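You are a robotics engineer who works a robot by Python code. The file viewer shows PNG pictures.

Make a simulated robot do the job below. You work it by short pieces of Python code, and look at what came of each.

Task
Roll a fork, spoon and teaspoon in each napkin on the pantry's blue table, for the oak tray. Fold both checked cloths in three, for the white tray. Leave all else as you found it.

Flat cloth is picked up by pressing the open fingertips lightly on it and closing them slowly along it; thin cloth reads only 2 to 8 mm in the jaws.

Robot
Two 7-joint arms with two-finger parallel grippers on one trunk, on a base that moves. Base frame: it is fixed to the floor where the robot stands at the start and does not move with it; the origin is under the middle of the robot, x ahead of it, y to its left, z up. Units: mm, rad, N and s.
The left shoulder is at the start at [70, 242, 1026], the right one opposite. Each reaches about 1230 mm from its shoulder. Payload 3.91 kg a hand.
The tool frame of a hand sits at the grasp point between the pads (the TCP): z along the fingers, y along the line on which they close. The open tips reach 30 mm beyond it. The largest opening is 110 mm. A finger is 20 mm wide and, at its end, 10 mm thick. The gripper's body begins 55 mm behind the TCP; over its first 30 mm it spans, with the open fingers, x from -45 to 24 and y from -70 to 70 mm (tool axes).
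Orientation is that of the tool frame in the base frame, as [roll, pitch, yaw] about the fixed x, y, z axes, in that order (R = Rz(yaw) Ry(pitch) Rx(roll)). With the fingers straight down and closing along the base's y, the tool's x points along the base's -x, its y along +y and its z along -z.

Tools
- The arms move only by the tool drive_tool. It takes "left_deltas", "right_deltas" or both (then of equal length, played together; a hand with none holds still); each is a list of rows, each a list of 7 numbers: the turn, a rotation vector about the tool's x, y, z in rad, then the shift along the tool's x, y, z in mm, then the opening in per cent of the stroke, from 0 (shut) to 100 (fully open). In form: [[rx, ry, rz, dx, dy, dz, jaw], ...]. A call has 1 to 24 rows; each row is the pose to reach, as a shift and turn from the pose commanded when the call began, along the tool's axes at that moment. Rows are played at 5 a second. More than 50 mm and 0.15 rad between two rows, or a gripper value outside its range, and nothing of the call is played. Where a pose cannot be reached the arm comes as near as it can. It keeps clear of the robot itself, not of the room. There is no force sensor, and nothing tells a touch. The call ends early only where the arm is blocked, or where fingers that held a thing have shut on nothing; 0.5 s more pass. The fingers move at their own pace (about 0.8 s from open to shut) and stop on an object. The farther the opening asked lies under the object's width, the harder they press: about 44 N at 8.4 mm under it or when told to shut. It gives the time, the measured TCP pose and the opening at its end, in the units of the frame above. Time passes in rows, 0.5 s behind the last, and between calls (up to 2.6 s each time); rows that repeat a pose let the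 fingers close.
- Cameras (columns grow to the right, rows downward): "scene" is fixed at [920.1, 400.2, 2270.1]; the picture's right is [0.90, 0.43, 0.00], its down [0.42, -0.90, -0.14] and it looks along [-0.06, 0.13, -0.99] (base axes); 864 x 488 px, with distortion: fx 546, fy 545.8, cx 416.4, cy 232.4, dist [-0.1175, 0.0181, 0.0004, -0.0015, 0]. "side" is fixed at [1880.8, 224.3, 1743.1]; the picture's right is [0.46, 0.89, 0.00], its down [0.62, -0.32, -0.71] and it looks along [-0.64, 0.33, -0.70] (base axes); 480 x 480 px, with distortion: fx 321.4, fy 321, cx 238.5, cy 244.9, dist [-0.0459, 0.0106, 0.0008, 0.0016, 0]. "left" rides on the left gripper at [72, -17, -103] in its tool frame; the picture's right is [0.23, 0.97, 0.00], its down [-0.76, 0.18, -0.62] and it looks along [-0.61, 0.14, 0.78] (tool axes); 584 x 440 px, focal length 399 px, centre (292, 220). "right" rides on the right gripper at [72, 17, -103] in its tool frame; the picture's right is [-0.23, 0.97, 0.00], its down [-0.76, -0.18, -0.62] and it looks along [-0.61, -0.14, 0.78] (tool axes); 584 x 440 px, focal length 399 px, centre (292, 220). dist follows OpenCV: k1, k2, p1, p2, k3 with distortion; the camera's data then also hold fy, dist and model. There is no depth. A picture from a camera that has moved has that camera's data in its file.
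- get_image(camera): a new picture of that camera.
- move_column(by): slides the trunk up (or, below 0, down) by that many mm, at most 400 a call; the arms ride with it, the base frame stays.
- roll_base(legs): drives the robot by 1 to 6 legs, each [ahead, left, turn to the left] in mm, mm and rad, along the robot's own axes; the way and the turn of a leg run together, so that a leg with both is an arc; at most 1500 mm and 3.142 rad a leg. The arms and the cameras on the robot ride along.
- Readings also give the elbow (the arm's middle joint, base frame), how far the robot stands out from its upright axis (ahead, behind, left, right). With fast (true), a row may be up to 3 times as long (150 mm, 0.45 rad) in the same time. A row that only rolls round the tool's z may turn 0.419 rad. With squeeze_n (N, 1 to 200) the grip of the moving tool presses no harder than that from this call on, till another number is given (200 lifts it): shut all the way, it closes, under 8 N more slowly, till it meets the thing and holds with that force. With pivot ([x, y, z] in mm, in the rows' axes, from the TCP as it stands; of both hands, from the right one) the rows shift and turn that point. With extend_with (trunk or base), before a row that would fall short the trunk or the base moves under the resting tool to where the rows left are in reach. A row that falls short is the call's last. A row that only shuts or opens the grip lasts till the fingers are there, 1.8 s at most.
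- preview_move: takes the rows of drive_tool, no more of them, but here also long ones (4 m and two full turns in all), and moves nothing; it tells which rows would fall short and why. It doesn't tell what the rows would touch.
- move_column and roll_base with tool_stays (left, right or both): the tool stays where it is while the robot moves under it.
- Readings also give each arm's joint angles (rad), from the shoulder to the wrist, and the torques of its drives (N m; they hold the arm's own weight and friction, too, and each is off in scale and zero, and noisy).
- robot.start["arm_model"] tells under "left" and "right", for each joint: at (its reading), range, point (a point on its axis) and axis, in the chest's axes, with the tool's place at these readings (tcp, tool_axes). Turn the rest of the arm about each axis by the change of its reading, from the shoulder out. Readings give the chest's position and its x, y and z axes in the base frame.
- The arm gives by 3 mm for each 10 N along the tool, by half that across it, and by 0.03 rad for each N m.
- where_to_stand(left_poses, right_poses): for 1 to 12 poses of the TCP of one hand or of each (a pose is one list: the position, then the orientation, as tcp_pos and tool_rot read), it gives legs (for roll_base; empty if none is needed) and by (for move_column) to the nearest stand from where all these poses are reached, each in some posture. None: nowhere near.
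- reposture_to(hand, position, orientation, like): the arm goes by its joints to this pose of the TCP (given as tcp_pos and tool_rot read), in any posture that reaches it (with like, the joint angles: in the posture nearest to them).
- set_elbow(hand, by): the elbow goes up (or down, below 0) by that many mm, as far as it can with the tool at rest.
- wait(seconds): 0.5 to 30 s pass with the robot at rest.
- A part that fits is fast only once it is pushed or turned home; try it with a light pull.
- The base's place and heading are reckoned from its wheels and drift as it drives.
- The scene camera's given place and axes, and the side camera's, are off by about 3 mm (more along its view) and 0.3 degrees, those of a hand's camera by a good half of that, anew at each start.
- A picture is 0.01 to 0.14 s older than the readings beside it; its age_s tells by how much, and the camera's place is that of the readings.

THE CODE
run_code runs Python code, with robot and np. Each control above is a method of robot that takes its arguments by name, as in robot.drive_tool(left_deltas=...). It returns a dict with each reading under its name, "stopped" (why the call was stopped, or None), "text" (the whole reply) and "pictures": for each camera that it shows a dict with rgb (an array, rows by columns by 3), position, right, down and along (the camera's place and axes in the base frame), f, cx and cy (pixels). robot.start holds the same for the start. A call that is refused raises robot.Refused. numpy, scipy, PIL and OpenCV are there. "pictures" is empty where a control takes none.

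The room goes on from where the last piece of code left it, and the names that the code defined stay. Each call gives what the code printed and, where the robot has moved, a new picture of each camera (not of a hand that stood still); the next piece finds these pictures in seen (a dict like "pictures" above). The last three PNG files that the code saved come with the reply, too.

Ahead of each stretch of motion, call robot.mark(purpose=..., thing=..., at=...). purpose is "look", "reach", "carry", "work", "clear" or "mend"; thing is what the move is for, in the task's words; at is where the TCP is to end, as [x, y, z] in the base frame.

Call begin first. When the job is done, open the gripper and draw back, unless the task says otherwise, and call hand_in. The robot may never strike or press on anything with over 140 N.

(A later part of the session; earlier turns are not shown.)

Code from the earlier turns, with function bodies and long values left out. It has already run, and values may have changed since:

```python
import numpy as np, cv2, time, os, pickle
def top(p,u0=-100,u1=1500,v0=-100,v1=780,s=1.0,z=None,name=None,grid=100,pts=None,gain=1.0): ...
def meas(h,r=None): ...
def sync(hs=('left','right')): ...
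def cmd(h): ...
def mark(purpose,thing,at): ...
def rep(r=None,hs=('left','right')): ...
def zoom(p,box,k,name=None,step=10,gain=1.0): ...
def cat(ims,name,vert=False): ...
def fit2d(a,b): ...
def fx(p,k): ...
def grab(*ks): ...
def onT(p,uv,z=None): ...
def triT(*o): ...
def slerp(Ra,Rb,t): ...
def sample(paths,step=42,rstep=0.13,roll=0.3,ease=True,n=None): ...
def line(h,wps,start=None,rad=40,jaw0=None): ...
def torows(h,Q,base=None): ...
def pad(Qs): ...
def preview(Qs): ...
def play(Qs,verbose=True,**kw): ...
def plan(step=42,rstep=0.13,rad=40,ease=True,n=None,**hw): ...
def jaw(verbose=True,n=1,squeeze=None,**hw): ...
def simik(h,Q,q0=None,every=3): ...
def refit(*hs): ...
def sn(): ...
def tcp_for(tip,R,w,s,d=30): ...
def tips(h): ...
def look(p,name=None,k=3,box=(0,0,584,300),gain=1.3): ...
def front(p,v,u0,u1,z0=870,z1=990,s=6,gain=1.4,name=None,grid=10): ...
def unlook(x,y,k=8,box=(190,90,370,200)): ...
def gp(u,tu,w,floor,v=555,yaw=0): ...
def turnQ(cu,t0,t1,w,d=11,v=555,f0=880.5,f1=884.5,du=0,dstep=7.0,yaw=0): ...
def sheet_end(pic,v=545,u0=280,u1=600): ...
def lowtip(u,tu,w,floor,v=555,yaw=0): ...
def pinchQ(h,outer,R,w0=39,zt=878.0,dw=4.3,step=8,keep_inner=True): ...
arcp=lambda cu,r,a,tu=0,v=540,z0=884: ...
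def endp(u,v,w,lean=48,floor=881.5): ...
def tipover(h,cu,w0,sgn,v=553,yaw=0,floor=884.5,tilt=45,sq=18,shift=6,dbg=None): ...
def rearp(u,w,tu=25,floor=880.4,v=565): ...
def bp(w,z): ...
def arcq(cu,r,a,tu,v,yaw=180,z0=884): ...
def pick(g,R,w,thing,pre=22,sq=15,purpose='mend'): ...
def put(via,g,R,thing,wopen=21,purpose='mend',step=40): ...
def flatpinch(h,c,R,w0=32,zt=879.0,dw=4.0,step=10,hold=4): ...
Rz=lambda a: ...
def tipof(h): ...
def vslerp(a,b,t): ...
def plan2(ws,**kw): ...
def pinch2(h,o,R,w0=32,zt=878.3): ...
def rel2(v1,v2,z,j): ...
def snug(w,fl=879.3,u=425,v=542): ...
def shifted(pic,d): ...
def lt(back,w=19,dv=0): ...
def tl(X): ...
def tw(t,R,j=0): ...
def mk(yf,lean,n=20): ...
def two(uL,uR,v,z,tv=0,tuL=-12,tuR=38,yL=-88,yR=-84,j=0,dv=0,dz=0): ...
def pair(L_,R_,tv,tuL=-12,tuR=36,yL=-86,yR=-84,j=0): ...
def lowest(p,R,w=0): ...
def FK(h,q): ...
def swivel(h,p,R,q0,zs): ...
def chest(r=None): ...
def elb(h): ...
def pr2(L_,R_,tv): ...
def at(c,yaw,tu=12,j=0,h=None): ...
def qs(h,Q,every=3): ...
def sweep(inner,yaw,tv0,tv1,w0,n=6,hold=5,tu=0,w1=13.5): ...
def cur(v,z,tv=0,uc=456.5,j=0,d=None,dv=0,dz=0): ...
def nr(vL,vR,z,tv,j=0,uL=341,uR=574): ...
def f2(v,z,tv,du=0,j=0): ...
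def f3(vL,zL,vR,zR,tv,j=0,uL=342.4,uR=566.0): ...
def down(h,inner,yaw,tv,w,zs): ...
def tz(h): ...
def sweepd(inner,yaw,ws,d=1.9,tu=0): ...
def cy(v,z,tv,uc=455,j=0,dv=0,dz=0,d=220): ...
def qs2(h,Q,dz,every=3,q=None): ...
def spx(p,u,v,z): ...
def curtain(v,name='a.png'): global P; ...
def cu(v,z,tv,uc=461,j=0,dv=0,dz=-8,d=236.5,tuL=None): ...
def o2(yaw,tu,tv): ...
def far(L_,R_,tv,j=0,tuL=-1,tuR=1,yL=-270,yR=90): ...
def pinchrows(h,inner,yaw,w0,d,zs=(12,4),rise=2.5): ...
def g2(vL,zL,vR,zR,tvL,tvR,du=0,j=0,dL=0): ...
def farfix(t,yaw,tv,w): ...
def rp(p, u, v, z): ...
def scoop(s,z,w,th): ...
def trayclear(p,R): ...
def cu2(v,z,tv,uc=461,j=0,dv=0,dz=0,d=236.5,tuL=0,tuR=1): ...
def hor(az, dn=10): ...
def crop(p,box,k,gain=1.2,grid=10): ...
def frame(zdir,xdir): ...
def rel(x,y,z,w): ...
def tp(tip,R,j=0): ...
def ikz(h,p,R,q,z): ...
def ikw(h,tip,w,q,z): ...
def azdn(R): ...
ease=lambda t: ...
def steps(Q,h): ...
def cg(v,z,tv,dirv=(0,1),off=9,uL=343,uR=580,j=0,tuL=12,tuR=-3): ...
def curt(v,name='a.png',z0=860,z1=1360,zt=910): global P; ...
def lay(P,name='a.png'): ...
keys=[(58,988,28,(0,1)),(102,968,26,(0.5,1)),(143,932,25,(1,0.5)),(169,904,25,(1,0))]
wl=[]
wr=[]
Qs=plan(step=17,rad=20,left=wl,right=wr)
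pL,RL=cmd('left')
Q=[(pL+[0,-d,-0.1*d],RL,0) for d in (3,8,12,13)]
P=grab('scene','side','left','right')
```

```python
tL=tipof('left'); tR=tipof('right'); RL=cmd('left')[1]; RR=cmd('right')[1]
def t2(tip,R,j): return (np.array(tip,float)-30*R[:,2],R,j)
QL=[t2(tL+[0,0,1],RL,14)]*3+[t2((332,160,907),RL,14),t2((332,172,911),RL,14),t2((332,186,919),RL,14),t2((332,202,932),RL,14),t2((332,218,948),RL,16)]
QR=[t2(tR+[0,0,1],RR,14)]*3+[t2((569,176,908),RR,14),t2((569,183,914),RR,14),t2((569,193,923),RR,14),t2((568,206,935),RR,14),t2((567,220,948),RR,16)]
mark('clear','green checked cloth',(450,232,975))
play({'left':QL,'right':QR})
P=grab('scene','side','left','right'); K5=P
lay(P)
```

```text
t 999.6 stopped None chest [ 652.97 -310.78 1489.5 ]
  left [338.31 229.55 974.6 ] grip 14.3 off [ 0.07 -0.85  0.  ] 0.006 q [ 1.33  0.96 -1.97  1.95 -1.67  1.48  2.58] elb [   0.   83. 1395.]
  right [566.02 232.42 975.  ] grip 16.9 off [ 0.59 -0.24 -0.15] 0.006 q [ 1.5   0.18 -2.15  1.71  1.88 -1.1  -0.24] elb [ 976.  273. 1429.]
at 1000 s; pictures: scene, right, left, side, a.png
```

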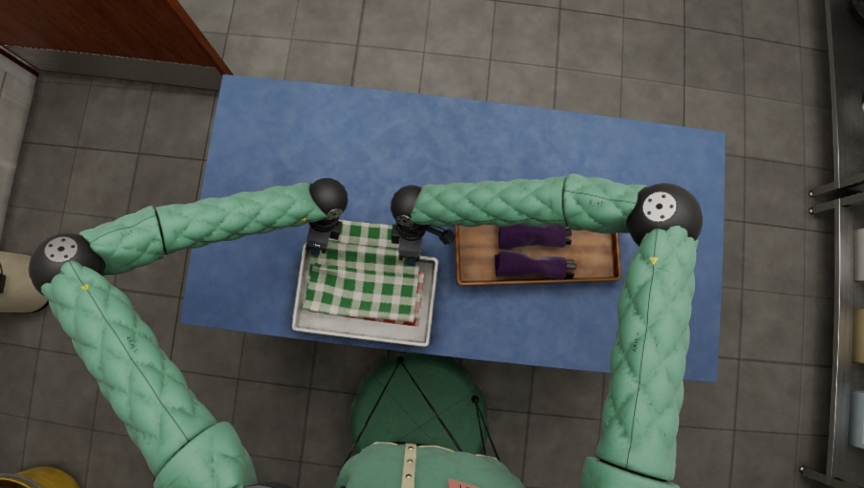

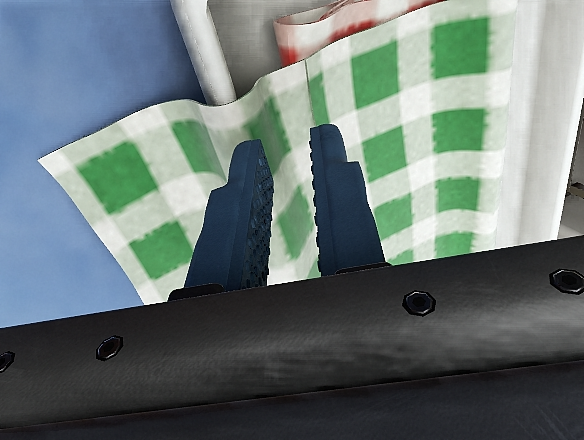

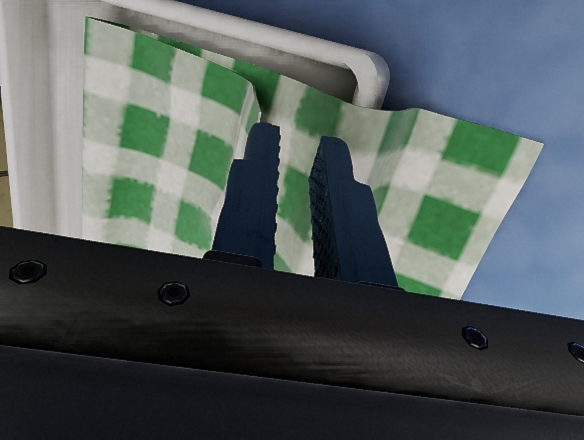

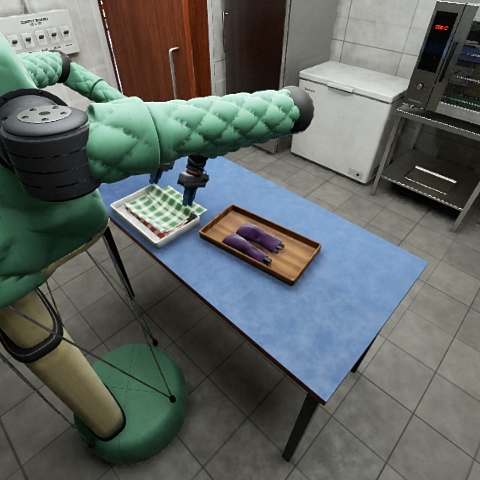

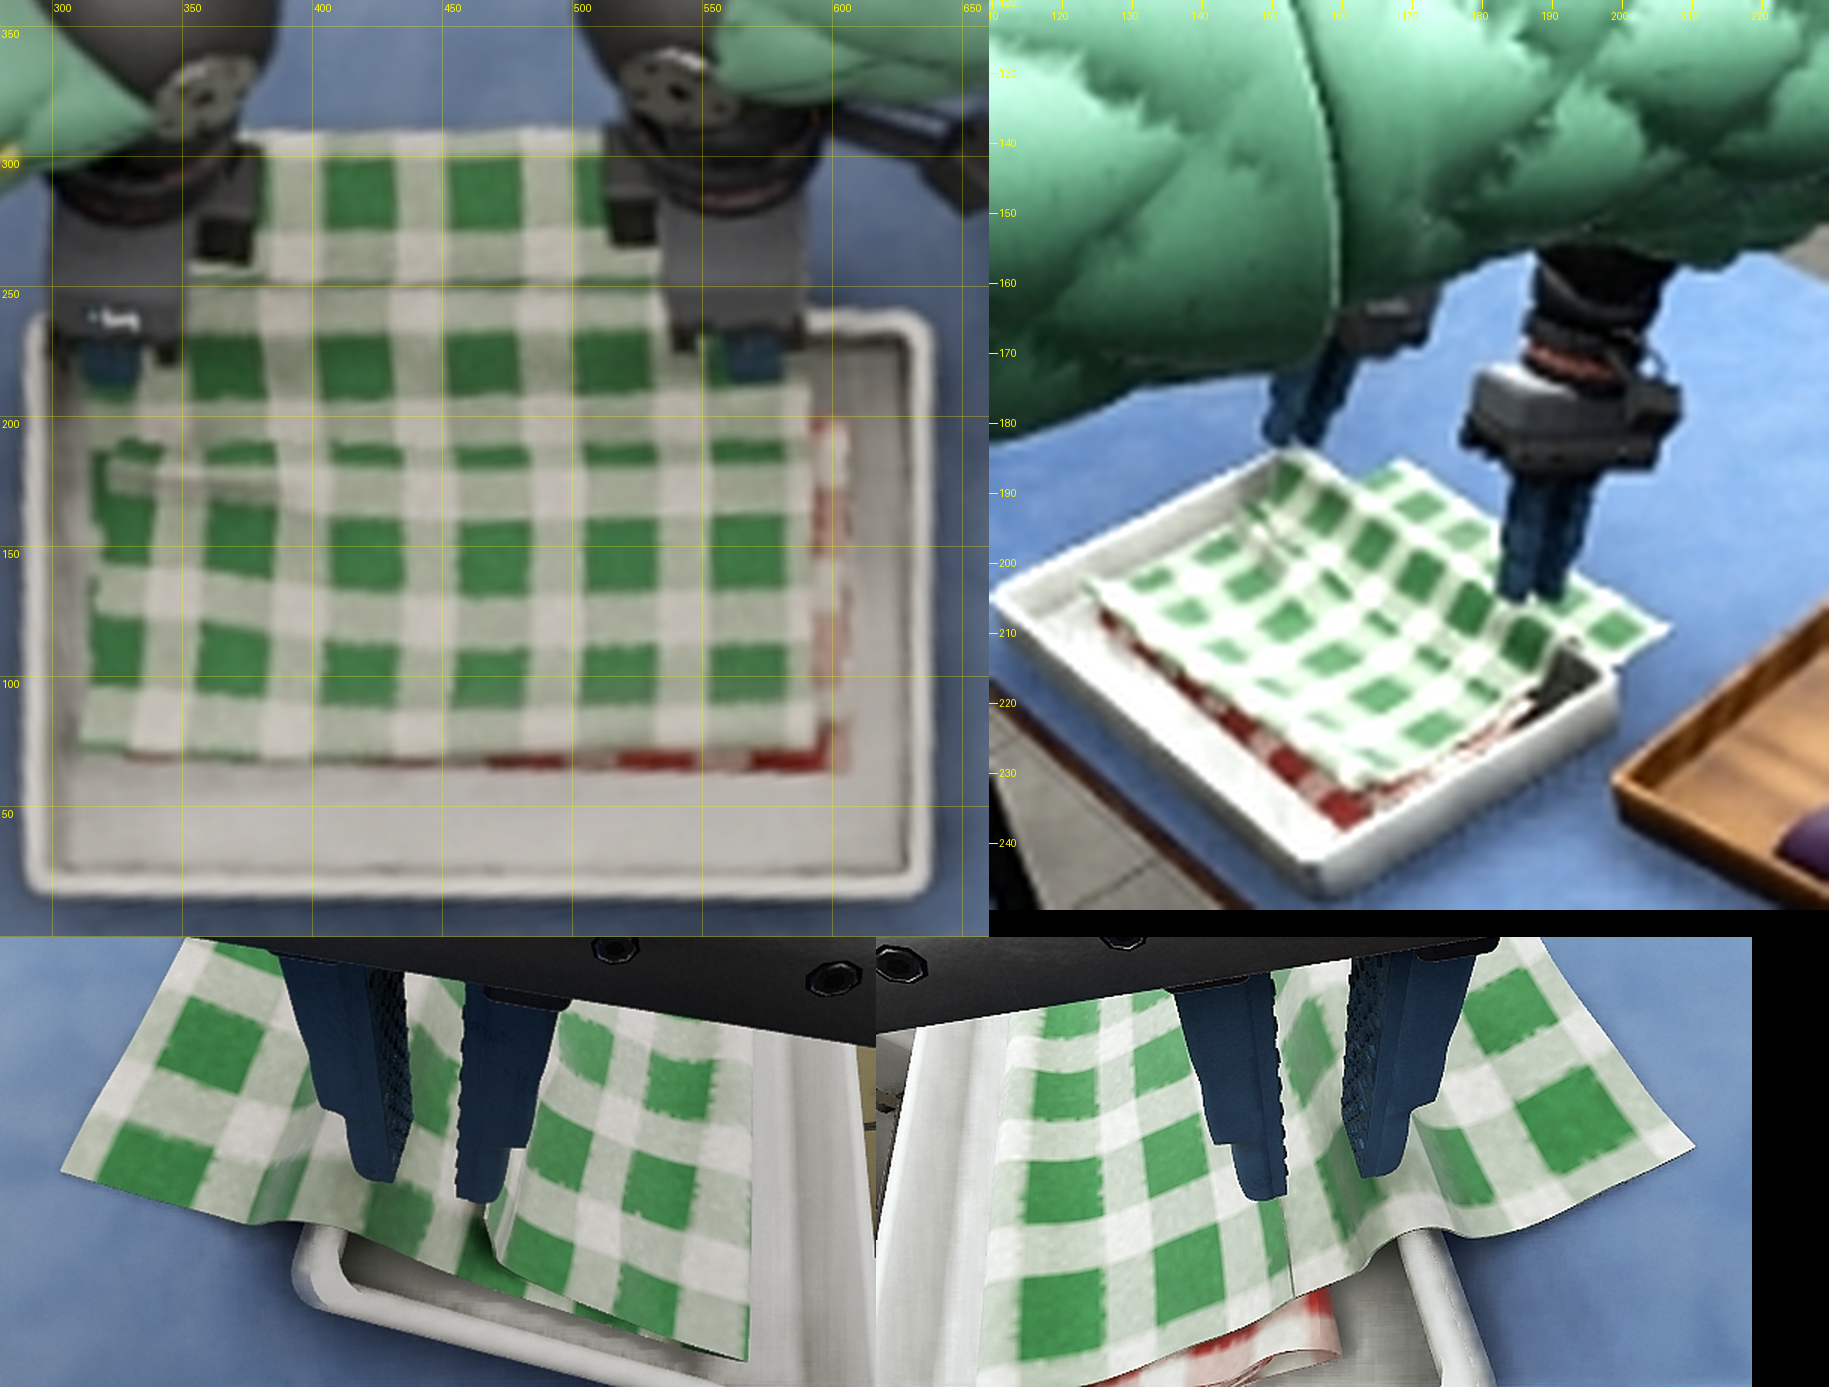

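```python
for k,pts_ in (('left',[(543,143),(500,225),(463,297),(420,110)]),('right',[(38,160),(95,230),(143,303),(110,125)])):
    print(k,[onT(P[k],p,881.5).round(1) for p in pts_])
cat([top(P['left'],290,450,220,340,5,z=881.5,grid=20),top(P['right'],450,610,220,340,5,z=881.5,grid=20)],'a.png')
```

```text
left [array([311.2, 307.4, 881.5]), array([353. , 306.9, 881.5]), array([397.3, 306.8, 881.5]), array([312.1, 252.5, 881.5])]
right [array([580.9, 313.6, 881.5]), array([539. , 309.8, 881.5]), array([484.4, 309.8, 881.5]), array([584.3, 279.5, 881.5])]
at 1000 s; pictures: a.png
```

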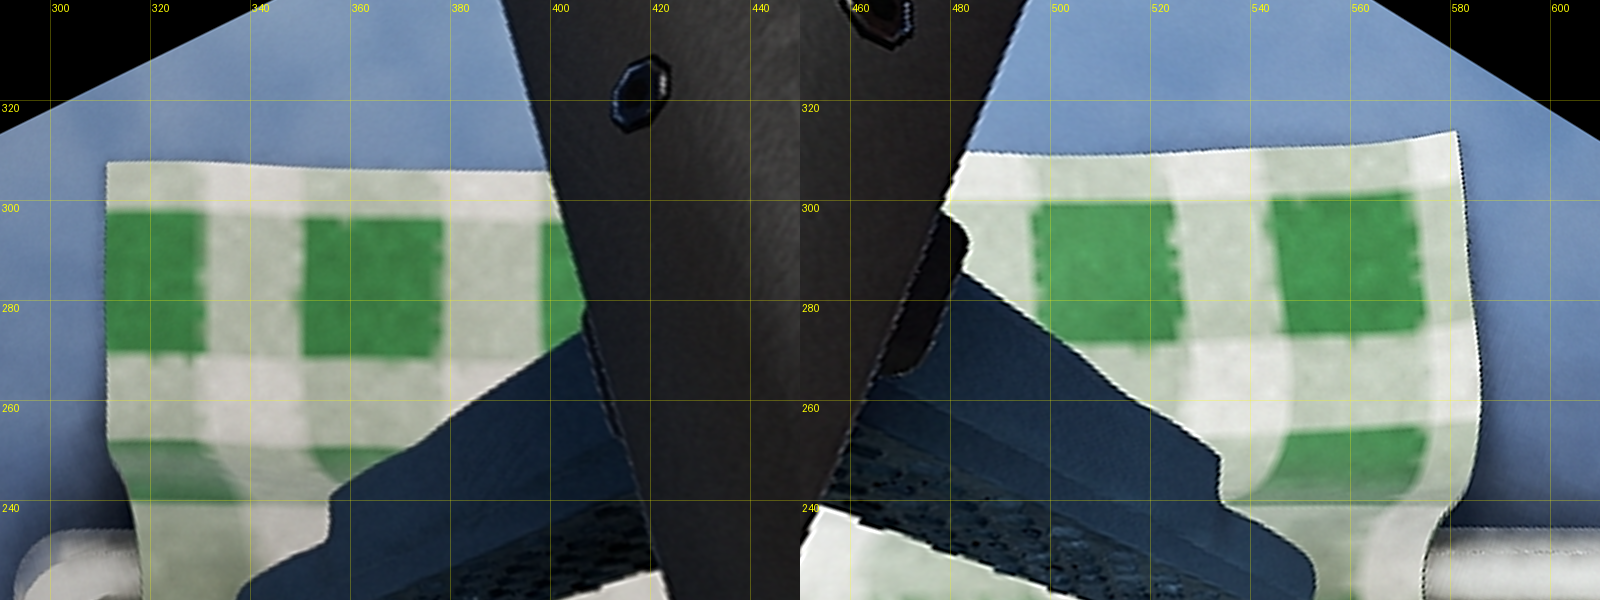

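```python
PL=pinchrows('left',np.array([331,282.5,879.2]),-270,32,0.5); PR=pinchrows('right',np.array([562,286,879.2]),90,32,0.5)
print(len(PL),PL[0][0],PR[0][0])
wl=[t2((332,250,950),o2(-150,6,14),22),t2((331,280,936),o2(-210,2,6),28),(PL[0][0]+[0,0,8],PL[0][1],32)]
wr=[t2((565,248,946),o2(90,-2,16),22),t2((563,280,932),o2(90,-1,7),28),(PR[0][0]+[0,0,8],PR[0][1],32)]
Qs=plan(rstep=0.145,ease=False,left=wl,right=wr); n=len(Qs['left']); print(n)
qs('left',Qs['left'],4)
print(min(lowest(p,R,w)[0] for p,R,w in Qs['left'] if (p+30*R[:,2])[1]<275))
```

```text
13 [331.   299.14 920.85] [562.   302.64 920.85]
22
left 0 [332. 223. 948.] [ 1.32  0.96 -1.96  1.94 -1.7   1.46  2.43] 0.0 0.0 [  -1.   89. 1391.]
left 4 [331. 240. 949.] [ 1.3   1.   -1.92  1.96 -1.78  1.39  1.87] 0.0 0.0 [ -13.   74. 1391.]
left 8 [331. 257. 946.] [ 1.28  1.02 -1.89  1.96 -1.82  1.31  1.3 ] 0.0 0.0 [ -21.   62. 1389.]
left 12 [331. 273. 939.] [ 1.26  1.03 -1.87  1.96 -1.88  1.24  0.73] 0.0 0.0 [ -25.   54. 1386.]
left 16 [331. 286. 924.] [ 1.24  1.03 -1.87  1.94 -1.92  1.17  0.16] 0.0 0.0 [ -25.   52. 1380.]
left 20 [331. 296. 904.] [ 1.22  1.03 -1.87  1.91 -1.96  1.1  -0.4 ] 0.0 0.0 [ -23.   53. 1372.]
left 21 [331. 298. 899.] [ 1.21  1.02 -1.87  1.9  -1.97  1.08 -0.55] 0.0 0.0 [ -22.   53. 1370.]
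936.6
at 1000 s; pictures: none, as the robot has not moved
```

```python
mark('reach','green checked cloth (free edge)',(331,290,911))
play({k:v[:17] for k,v in Qs.items()},verbose=False)
play({'left':Qs['left'][17:]+PL,'right':Qs['right'][17:]+PR},squeeze_n=16)
P=grab('scene','left','right'); K6=P
cat([look(P['left'],k=3,box=(150,0,450,290)),look(P['right'],k=3,box=(135,0,435,290))],'a.png')
```

```text
t 1007.9 stopped None chest [ 652.74 -311.12 1490.4 ]
  left [331.02 290.03 911.6 ] grip 1.0 off [ 0.02 -0.51  0.22] 0.007 q [ 1.38  0.97 -2.12  1.9  -1.92  0.98 -0.49] elb [  -6.   79. 1409.]
  right [563.2  294.01 911.9 ] grip 2.1 off [ 1.2  -0.04  0.52] 0.006 q [ 1.45  0.16 -2.2   1.68  1.4  -0.95  0.01] elb [ 969.  271. 1406.]
at 1008 s; pictures: scene, right, left, side, a.png
```

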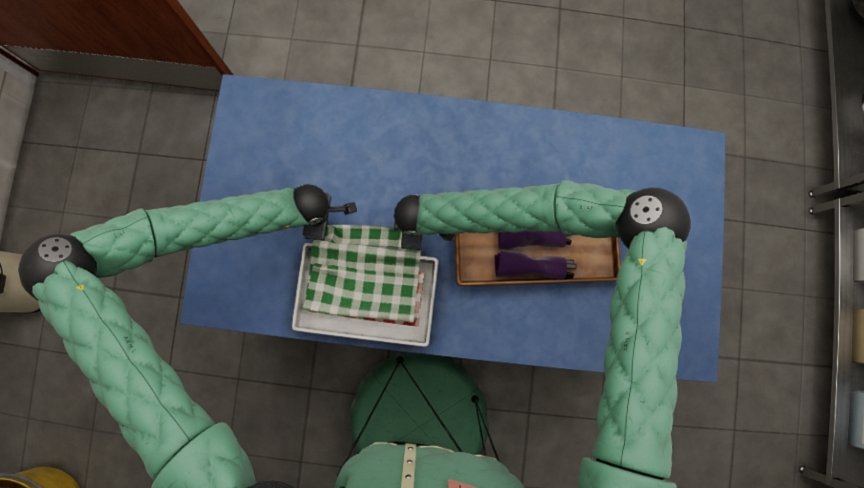

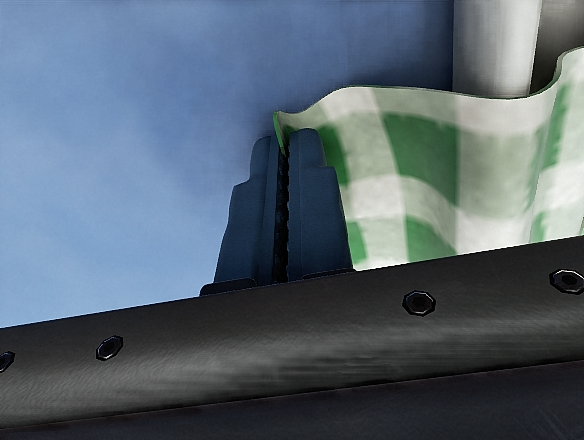

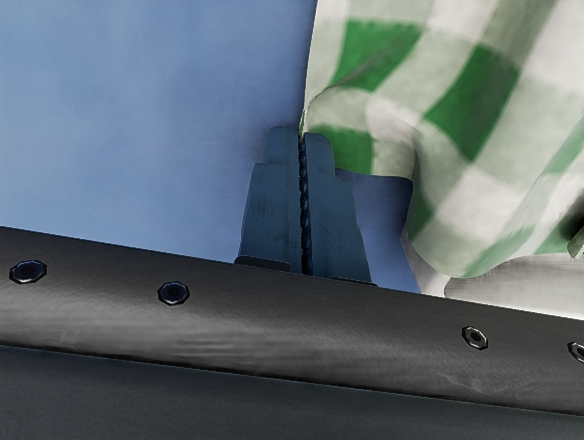

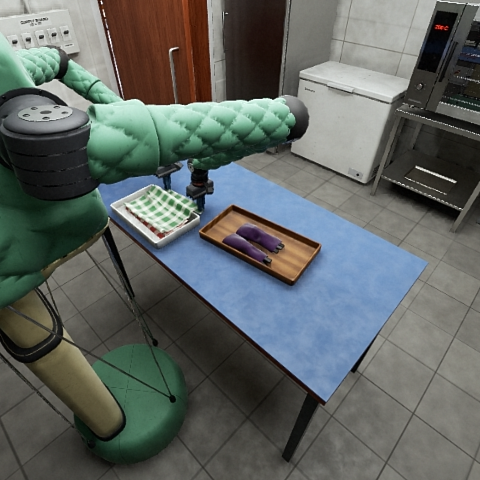

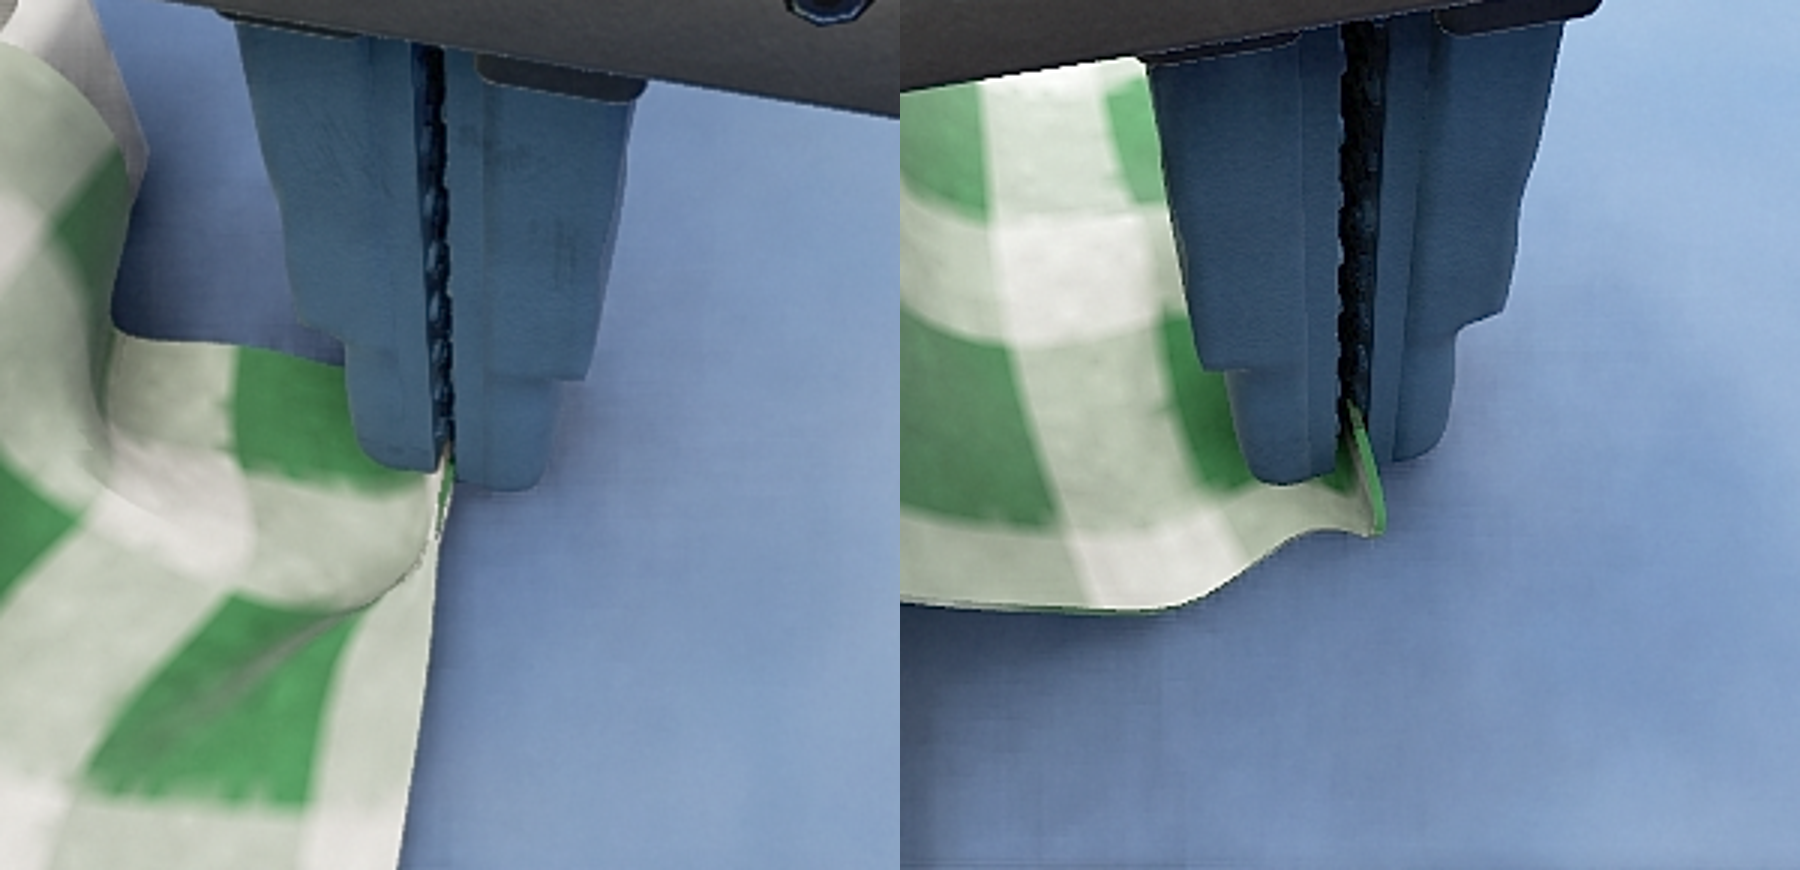

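```python
def g3(vL,zL,vR,zR,tvL,tvR,j=0,uL=331,uR=562):
    RL=o2(-270,0,tvL); RR=o2(90,0,tvR)
    return t2((uL,vL,zL),RL,j),t2((uR,vR,zR),RR,j)
keys=[(288,925,291,925,0,0),(260,966,262,966,-2,-3),(203,992,204,992,-5,-8),(146,974,146,974,-8,-13),(104,938,104,938,-10,-17)]
wl=[];wr=[]
for k in keys:
    a,b=g3(*k); wl.append(a); wr.append(b)
Qs=plan(step=20,rad=25,left=wl,right=wr); print(len(Qs['left']))
a,b=g3(80,906,80,906,-10,-18)
qs('left',Qs['left']+[a],4); qs('right',Qs['right']+[b],4)
mark('work','green checked cloth (second fold)',(446,75,936))
play(Qs,squeeze_n=25)
P=grab('scene','side','left','right'); K7=P
lay(P)
```

```text
15
left 0 [331. 289. 891.] [ 1.36  0.99 -2.08  1.9  -1.93  0.99 -0.5 ] 0.0 0.0 [ -12.   78. 1404.]
left 4 [331. 261. 961.] [ 1.34  1.11 -1.96  2.08 -2.02  1.1  -0.45] 0.0 0.0 [ -48.   27. 1415.]
left 8 [331. 193. 987.] [ 1.27  1.22 -1.91  2.26 -2.18  1.14 -0.35] 0.0 0.0 [ -77.  -30. 1415.]
left 12 [331. 126. 957.] [ 1.11  1.28 -1.9   2.35 -2.42  1.12 -0.23] 0.0 0.0 [ -89.  -68. 1395.]
left 15 [331.  80. 906.] [ 0.95  1.27 -1.9   2.34 -2.61  1.08 -0.14] 0.0 0.0 [ -87.  -82. 1368.]
right 0 [562. 292. 891.] [ 1.43  0.17 -2.16  1.68  1.37 -0.98  0.  ] 0.0 0.0 [ 974.  275. 1395.]
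right 4 [562. 263. 961.] [ 1.44  0.24 -2.05  1.86  1.23 -1.13  0.14] 0.0 0.0 [1009.  271. 1405.]
right 8 [562. 194. 988.] [ 1.41  0.26 -2.02  2.05  1.03 -1.28  0.35] 0.0 0.0 [1016.  265. 1386.]
right 12 [562. 126. 957.] [ 1.29  0.23 -2.05  2.14  0.79 -1.41  0.51] 0.0 0.0 [1001.  253. 1325.]
right 15 [562.  80. 906.] [ 1.17  0.2  -2.1   2.13  0.62 -1.49  0.58] 0.0 0.0 [ 988.  230. 1263.]
t 1011.9 stopped None chest [ 651.52 -314.09 1490.6 ]
  left [330.19  98.71 967.8 ] grip 1.3 off [-0.81 -0.08  0.26] 0.003 q [ 1.26  1.25 -2.14  2.38 -2.54  1.07 -0.11] elb [ -83.  -56. 1411.]
  right [561.58  95.41 967.2 ] grip 2.3 off [-0.42  0.18  0.51] 0.005 q [ 1.47  0.06 -2.28  2.15  0.79 -1.26  0.79] elb [ 917.  276. 1414.]
at 1012 s; pictures: scene, right, left, side, a.png
```

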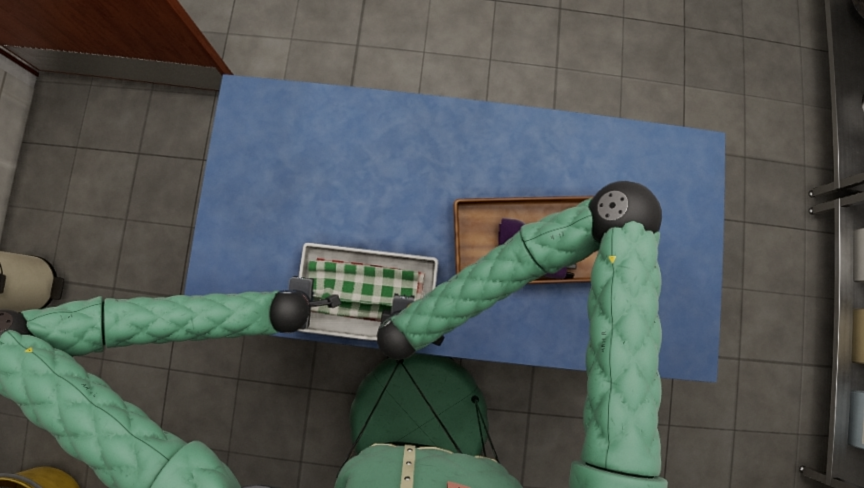

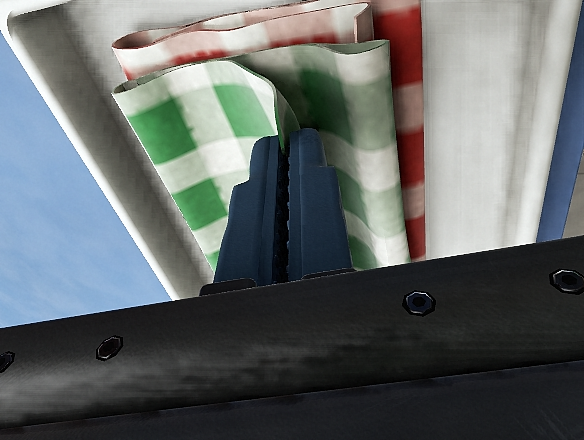

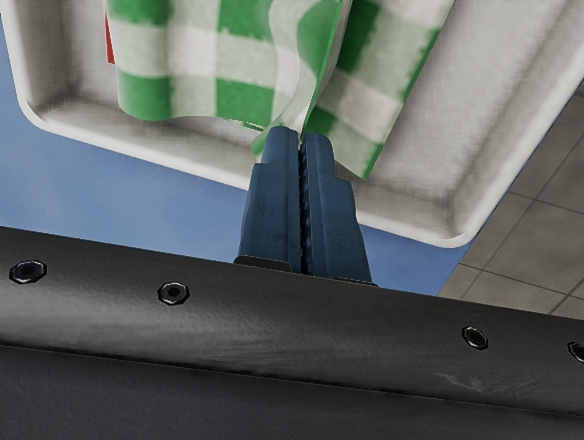

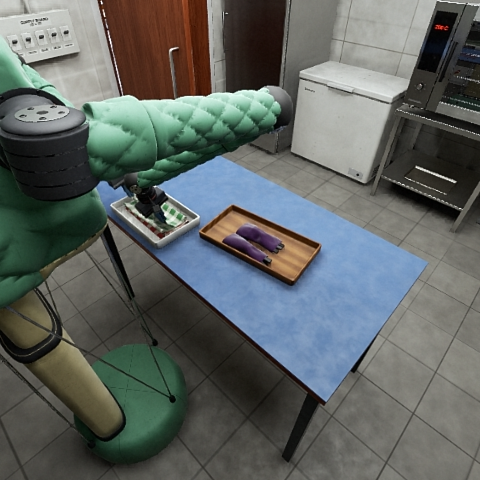

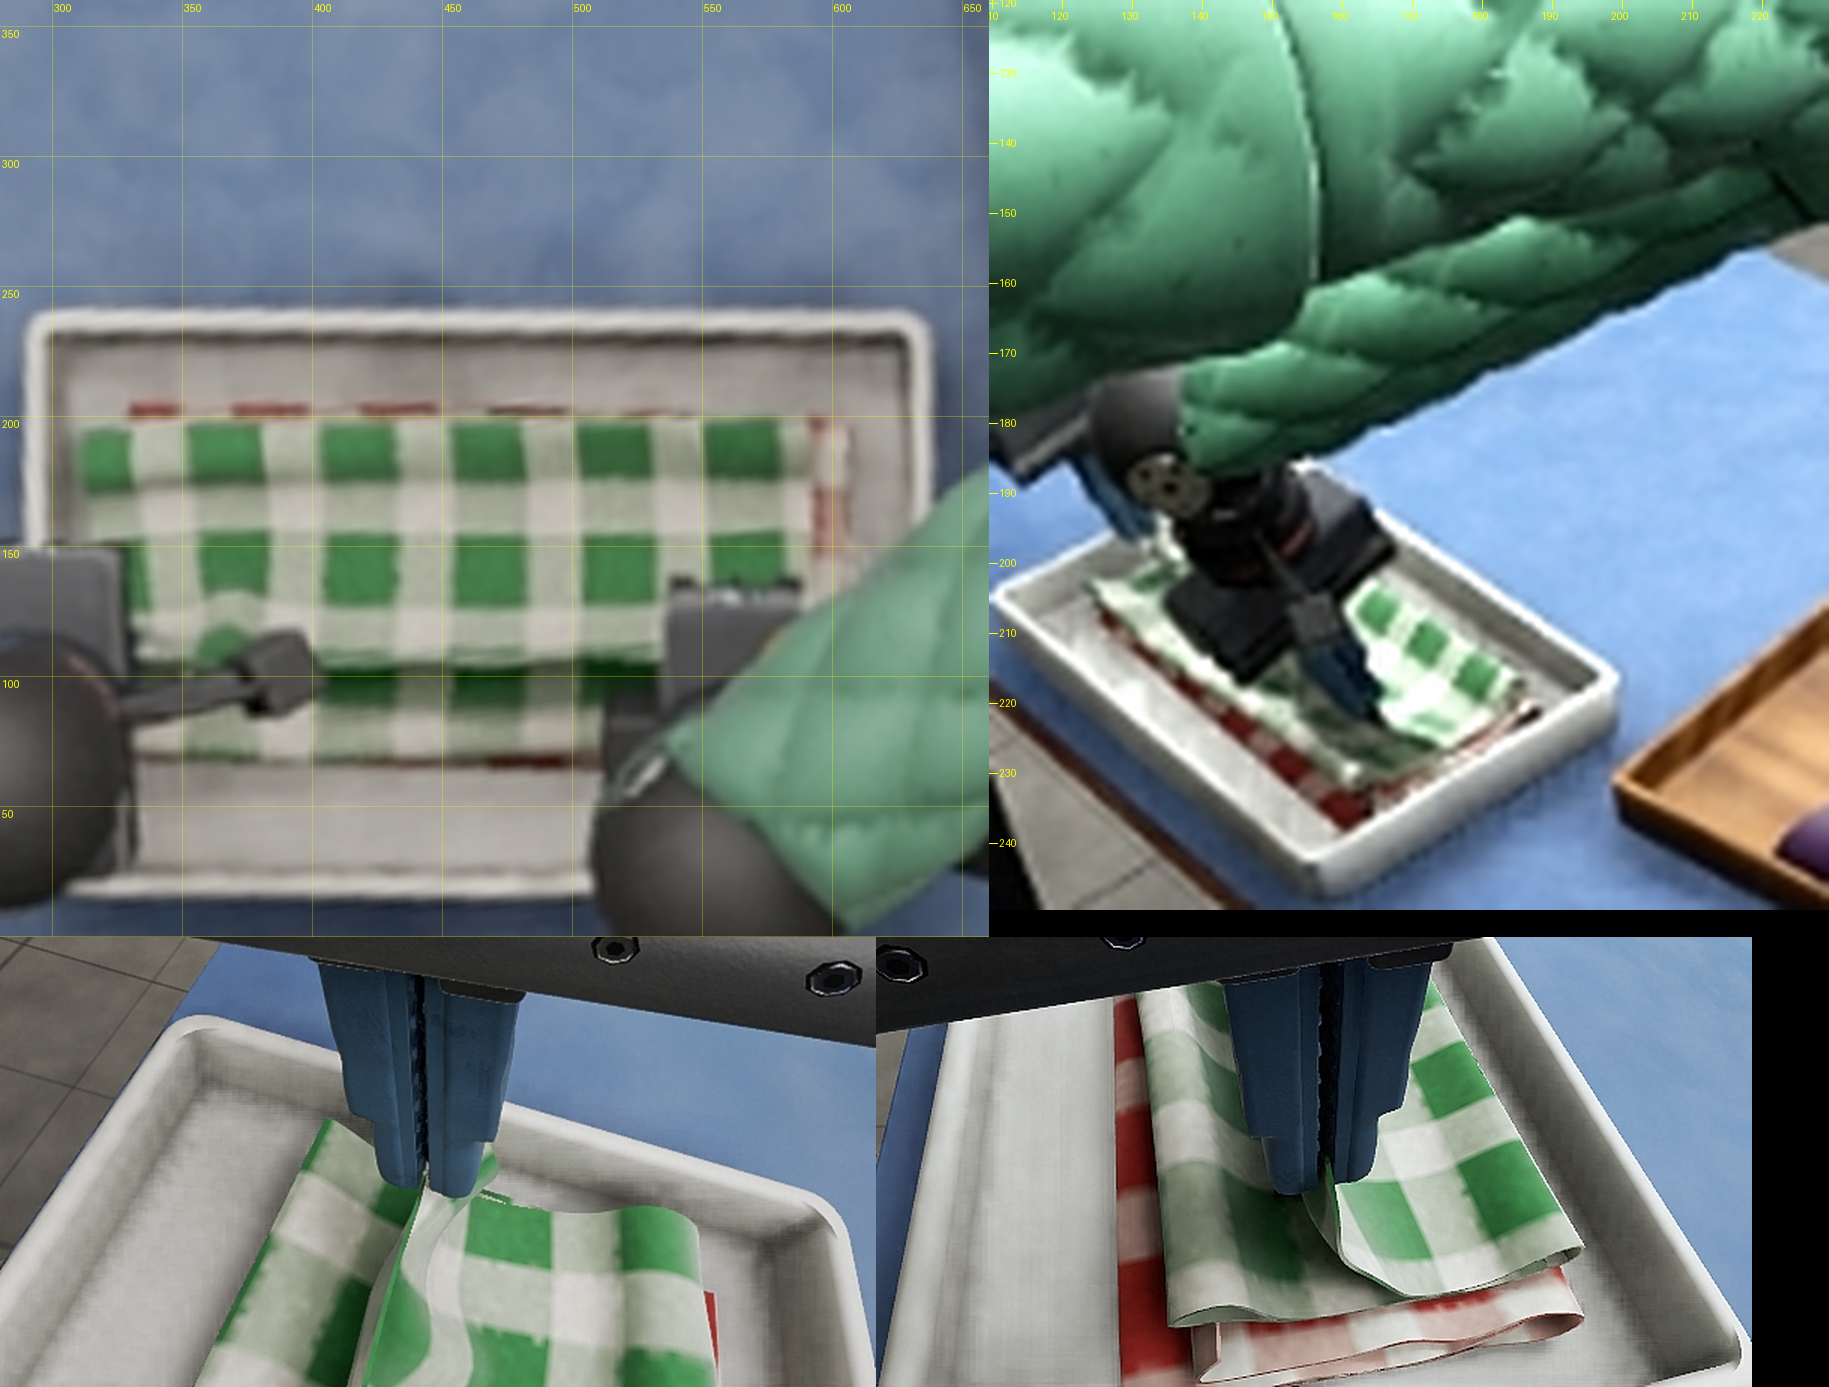

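```python
a,b=g3(79,909,81,909,-12,-19)
Qs=plan(step=10,left=[a],right=[b]); print(len(Qs['left']))
play(Qs)
P=grab('scene','side','left','right'); K8=P
lay(P)
```

```text
5
t 1013.6 stopped None chest [ 651.02 -314.86 1490.8 ]
  left [330.35  72.29 938.2 ] grip 1.3 off [-0.65 -0.48 -0.14] 0.007 q [ 1.12  1.25 -2.1   2.37 -2.68  1.07 -0.05] elb [ -83.  -67. 1387.]
  right [562.23  71.15 937.7 ] grip 2.3 off [ 0.23 -0.09  0.33] 0.005 q [ 1.42  0.02 -2.33  2.15  0.7  -1.3   0.86] elb [ 899.  271. 1383.]
at 1014 s; pictures: scene, right, left, side, a.png
```

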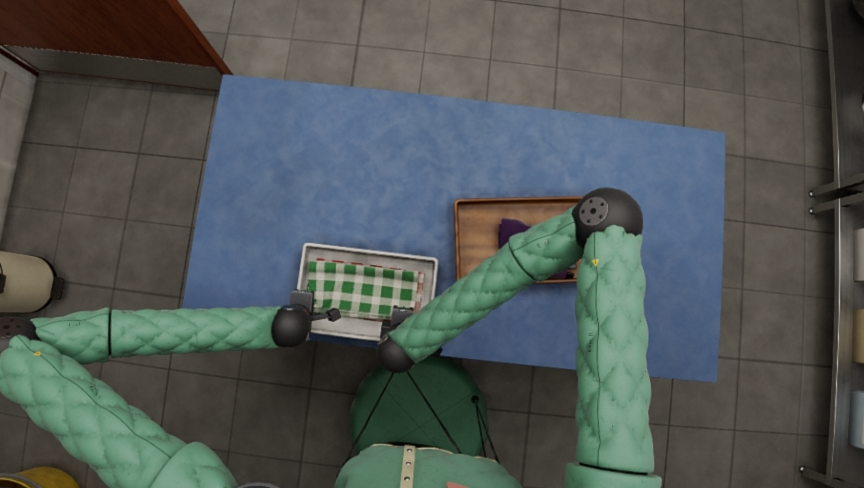

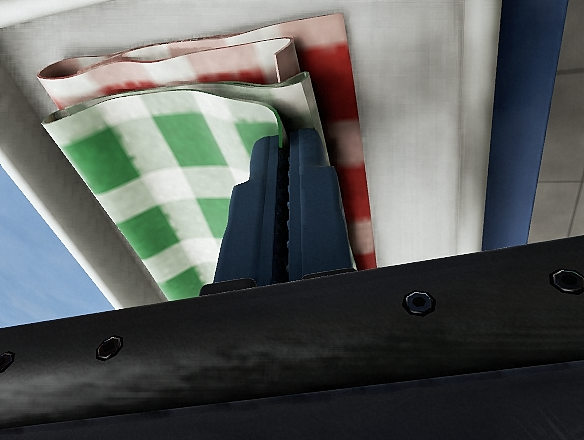

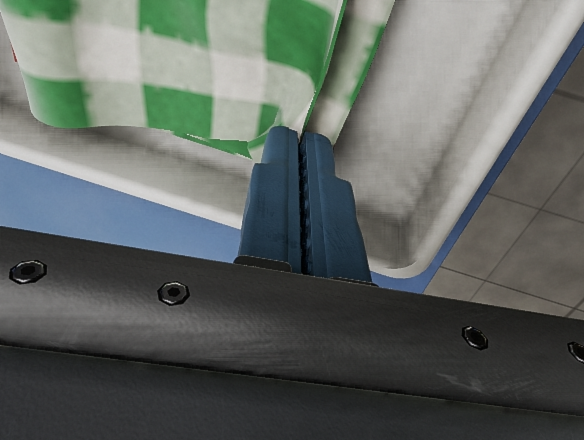

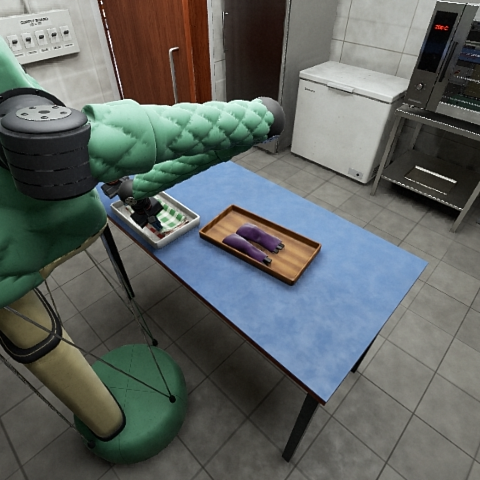

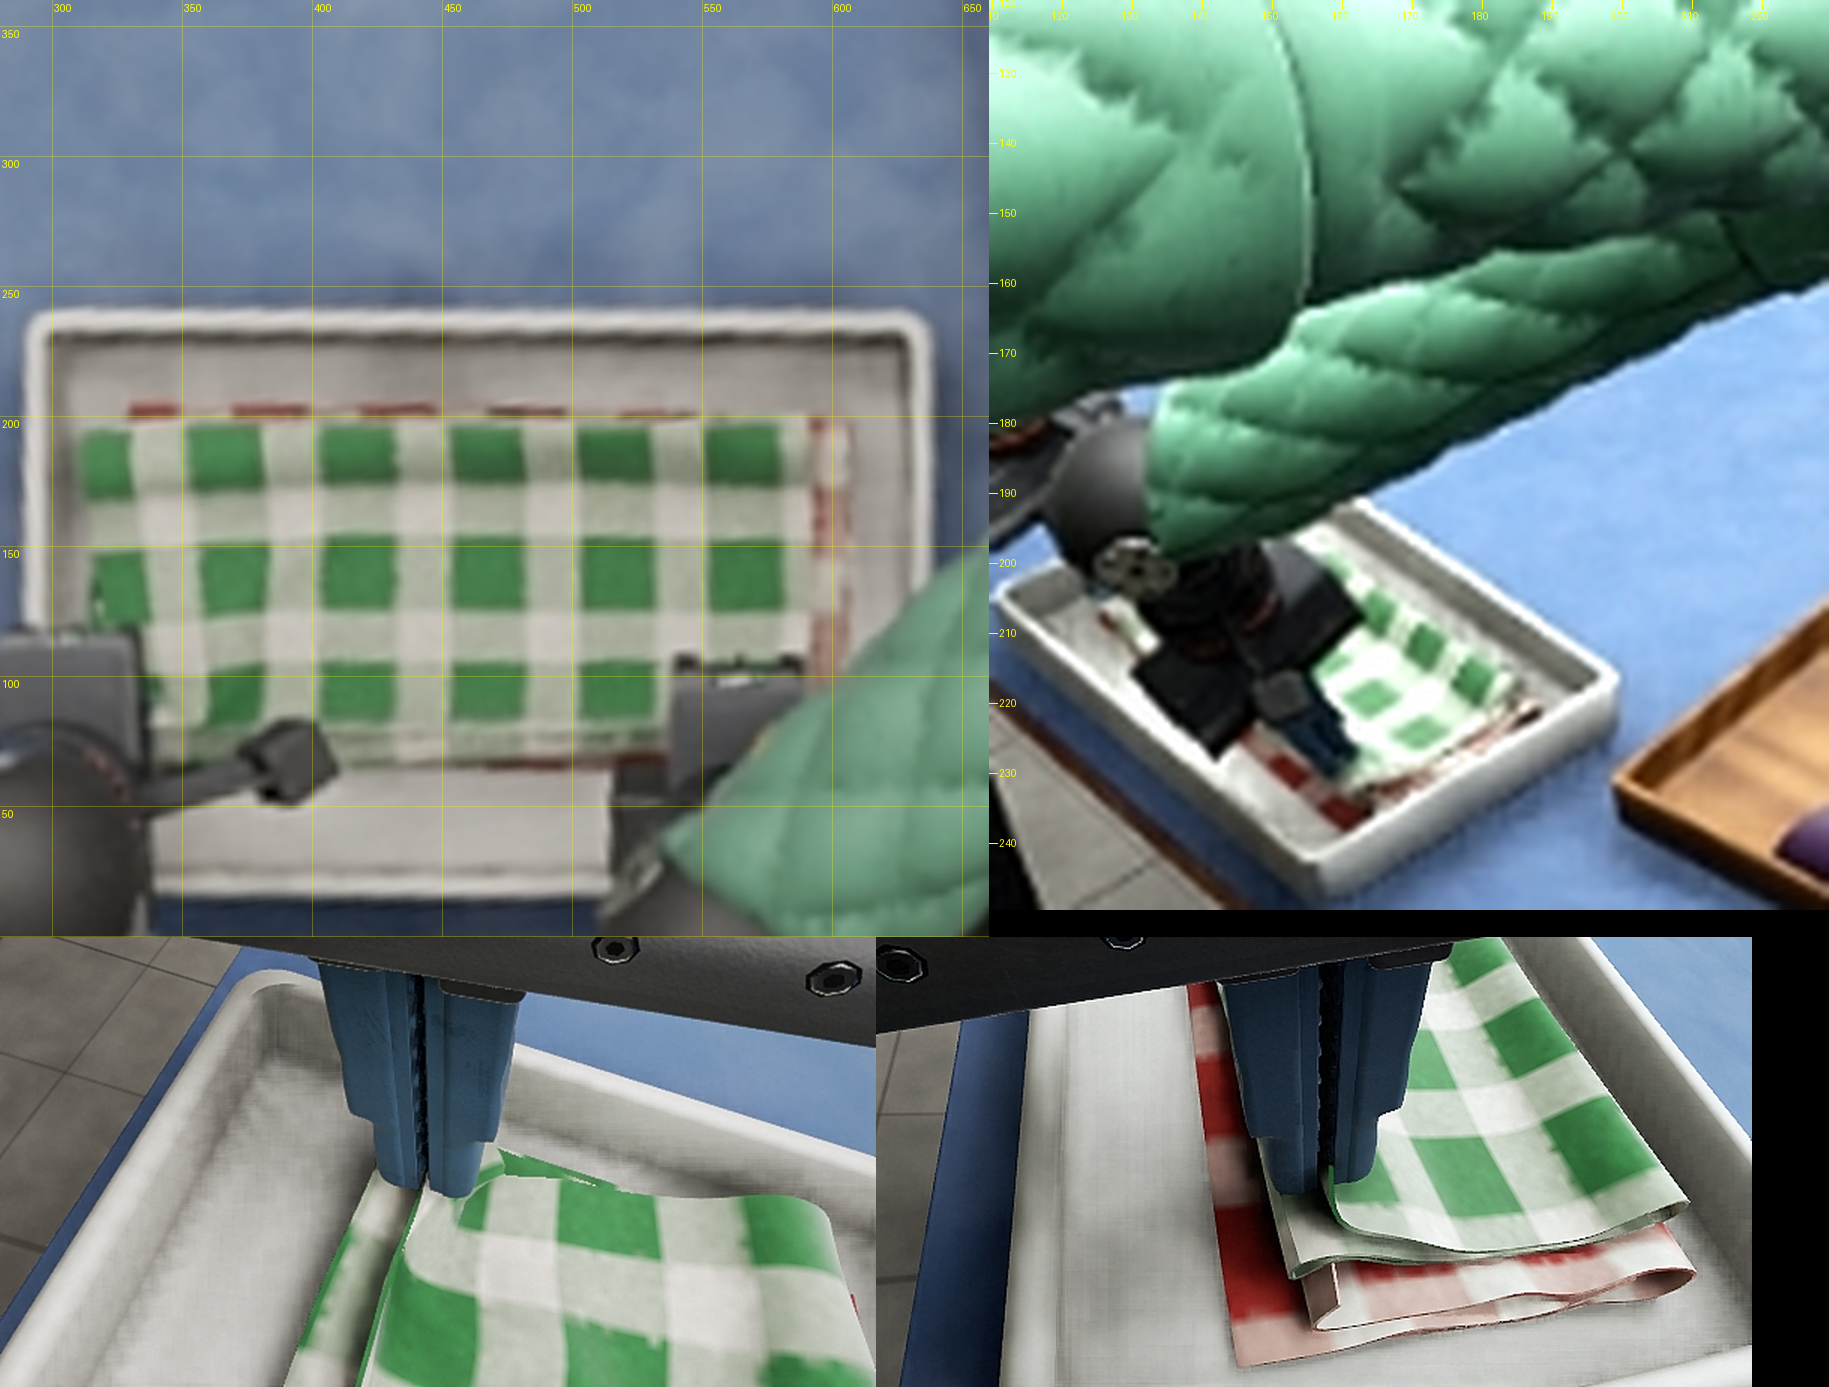

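```python
QL=[farfix((331,80,911),-270,-10,14)]*3+[farfix((331,75,909),-270,-7,14),farfix((331,68,908),-270,-4,14),farfix((331,64,912),-270,-2,14),farfix((331,64,930),-270,0,14),farfix((331,68,955),-270,0,18)]
QR=[farfix((562,82,913),90,-15,14)]*3+[farfix((562,77,912),90,-10,14),farfix((562,70,911),90,-6,14),farfix((562,66,914),90,-3,14),farfix((562,66,932),90,0,14),farfix((562,70,955),90,0,18)]
mark('clear','green checked cloth',(446,60,985))
play({'left':QL,'right':QR})
P=grab('scene','side','left','right'); K9=P
lay(P)
```

```text
t 1016.0 stopped None chest [ 651.59 -313.9  1491.  ]
  left [329.95  59.2  984.7 ] grip 18.2 off [-1.05  0.2  -0.3 ] 0.003 q [ 1.22  1.29 -2.07  2.41 -2.33  1.14 -0.22] elb [ -90.  -74. 1413.]
  right [561.84  61.26 985.1 ] grip 18.2 off [-0.16  0.26  0.1 ] 0.005 q [ 1.49  0.11 -2.22  2.16  1.08 -1.09  0.62] elb [ 942.  276. 1424.]
at 1016 s; pictures: scene, right, left, side, a.png
```

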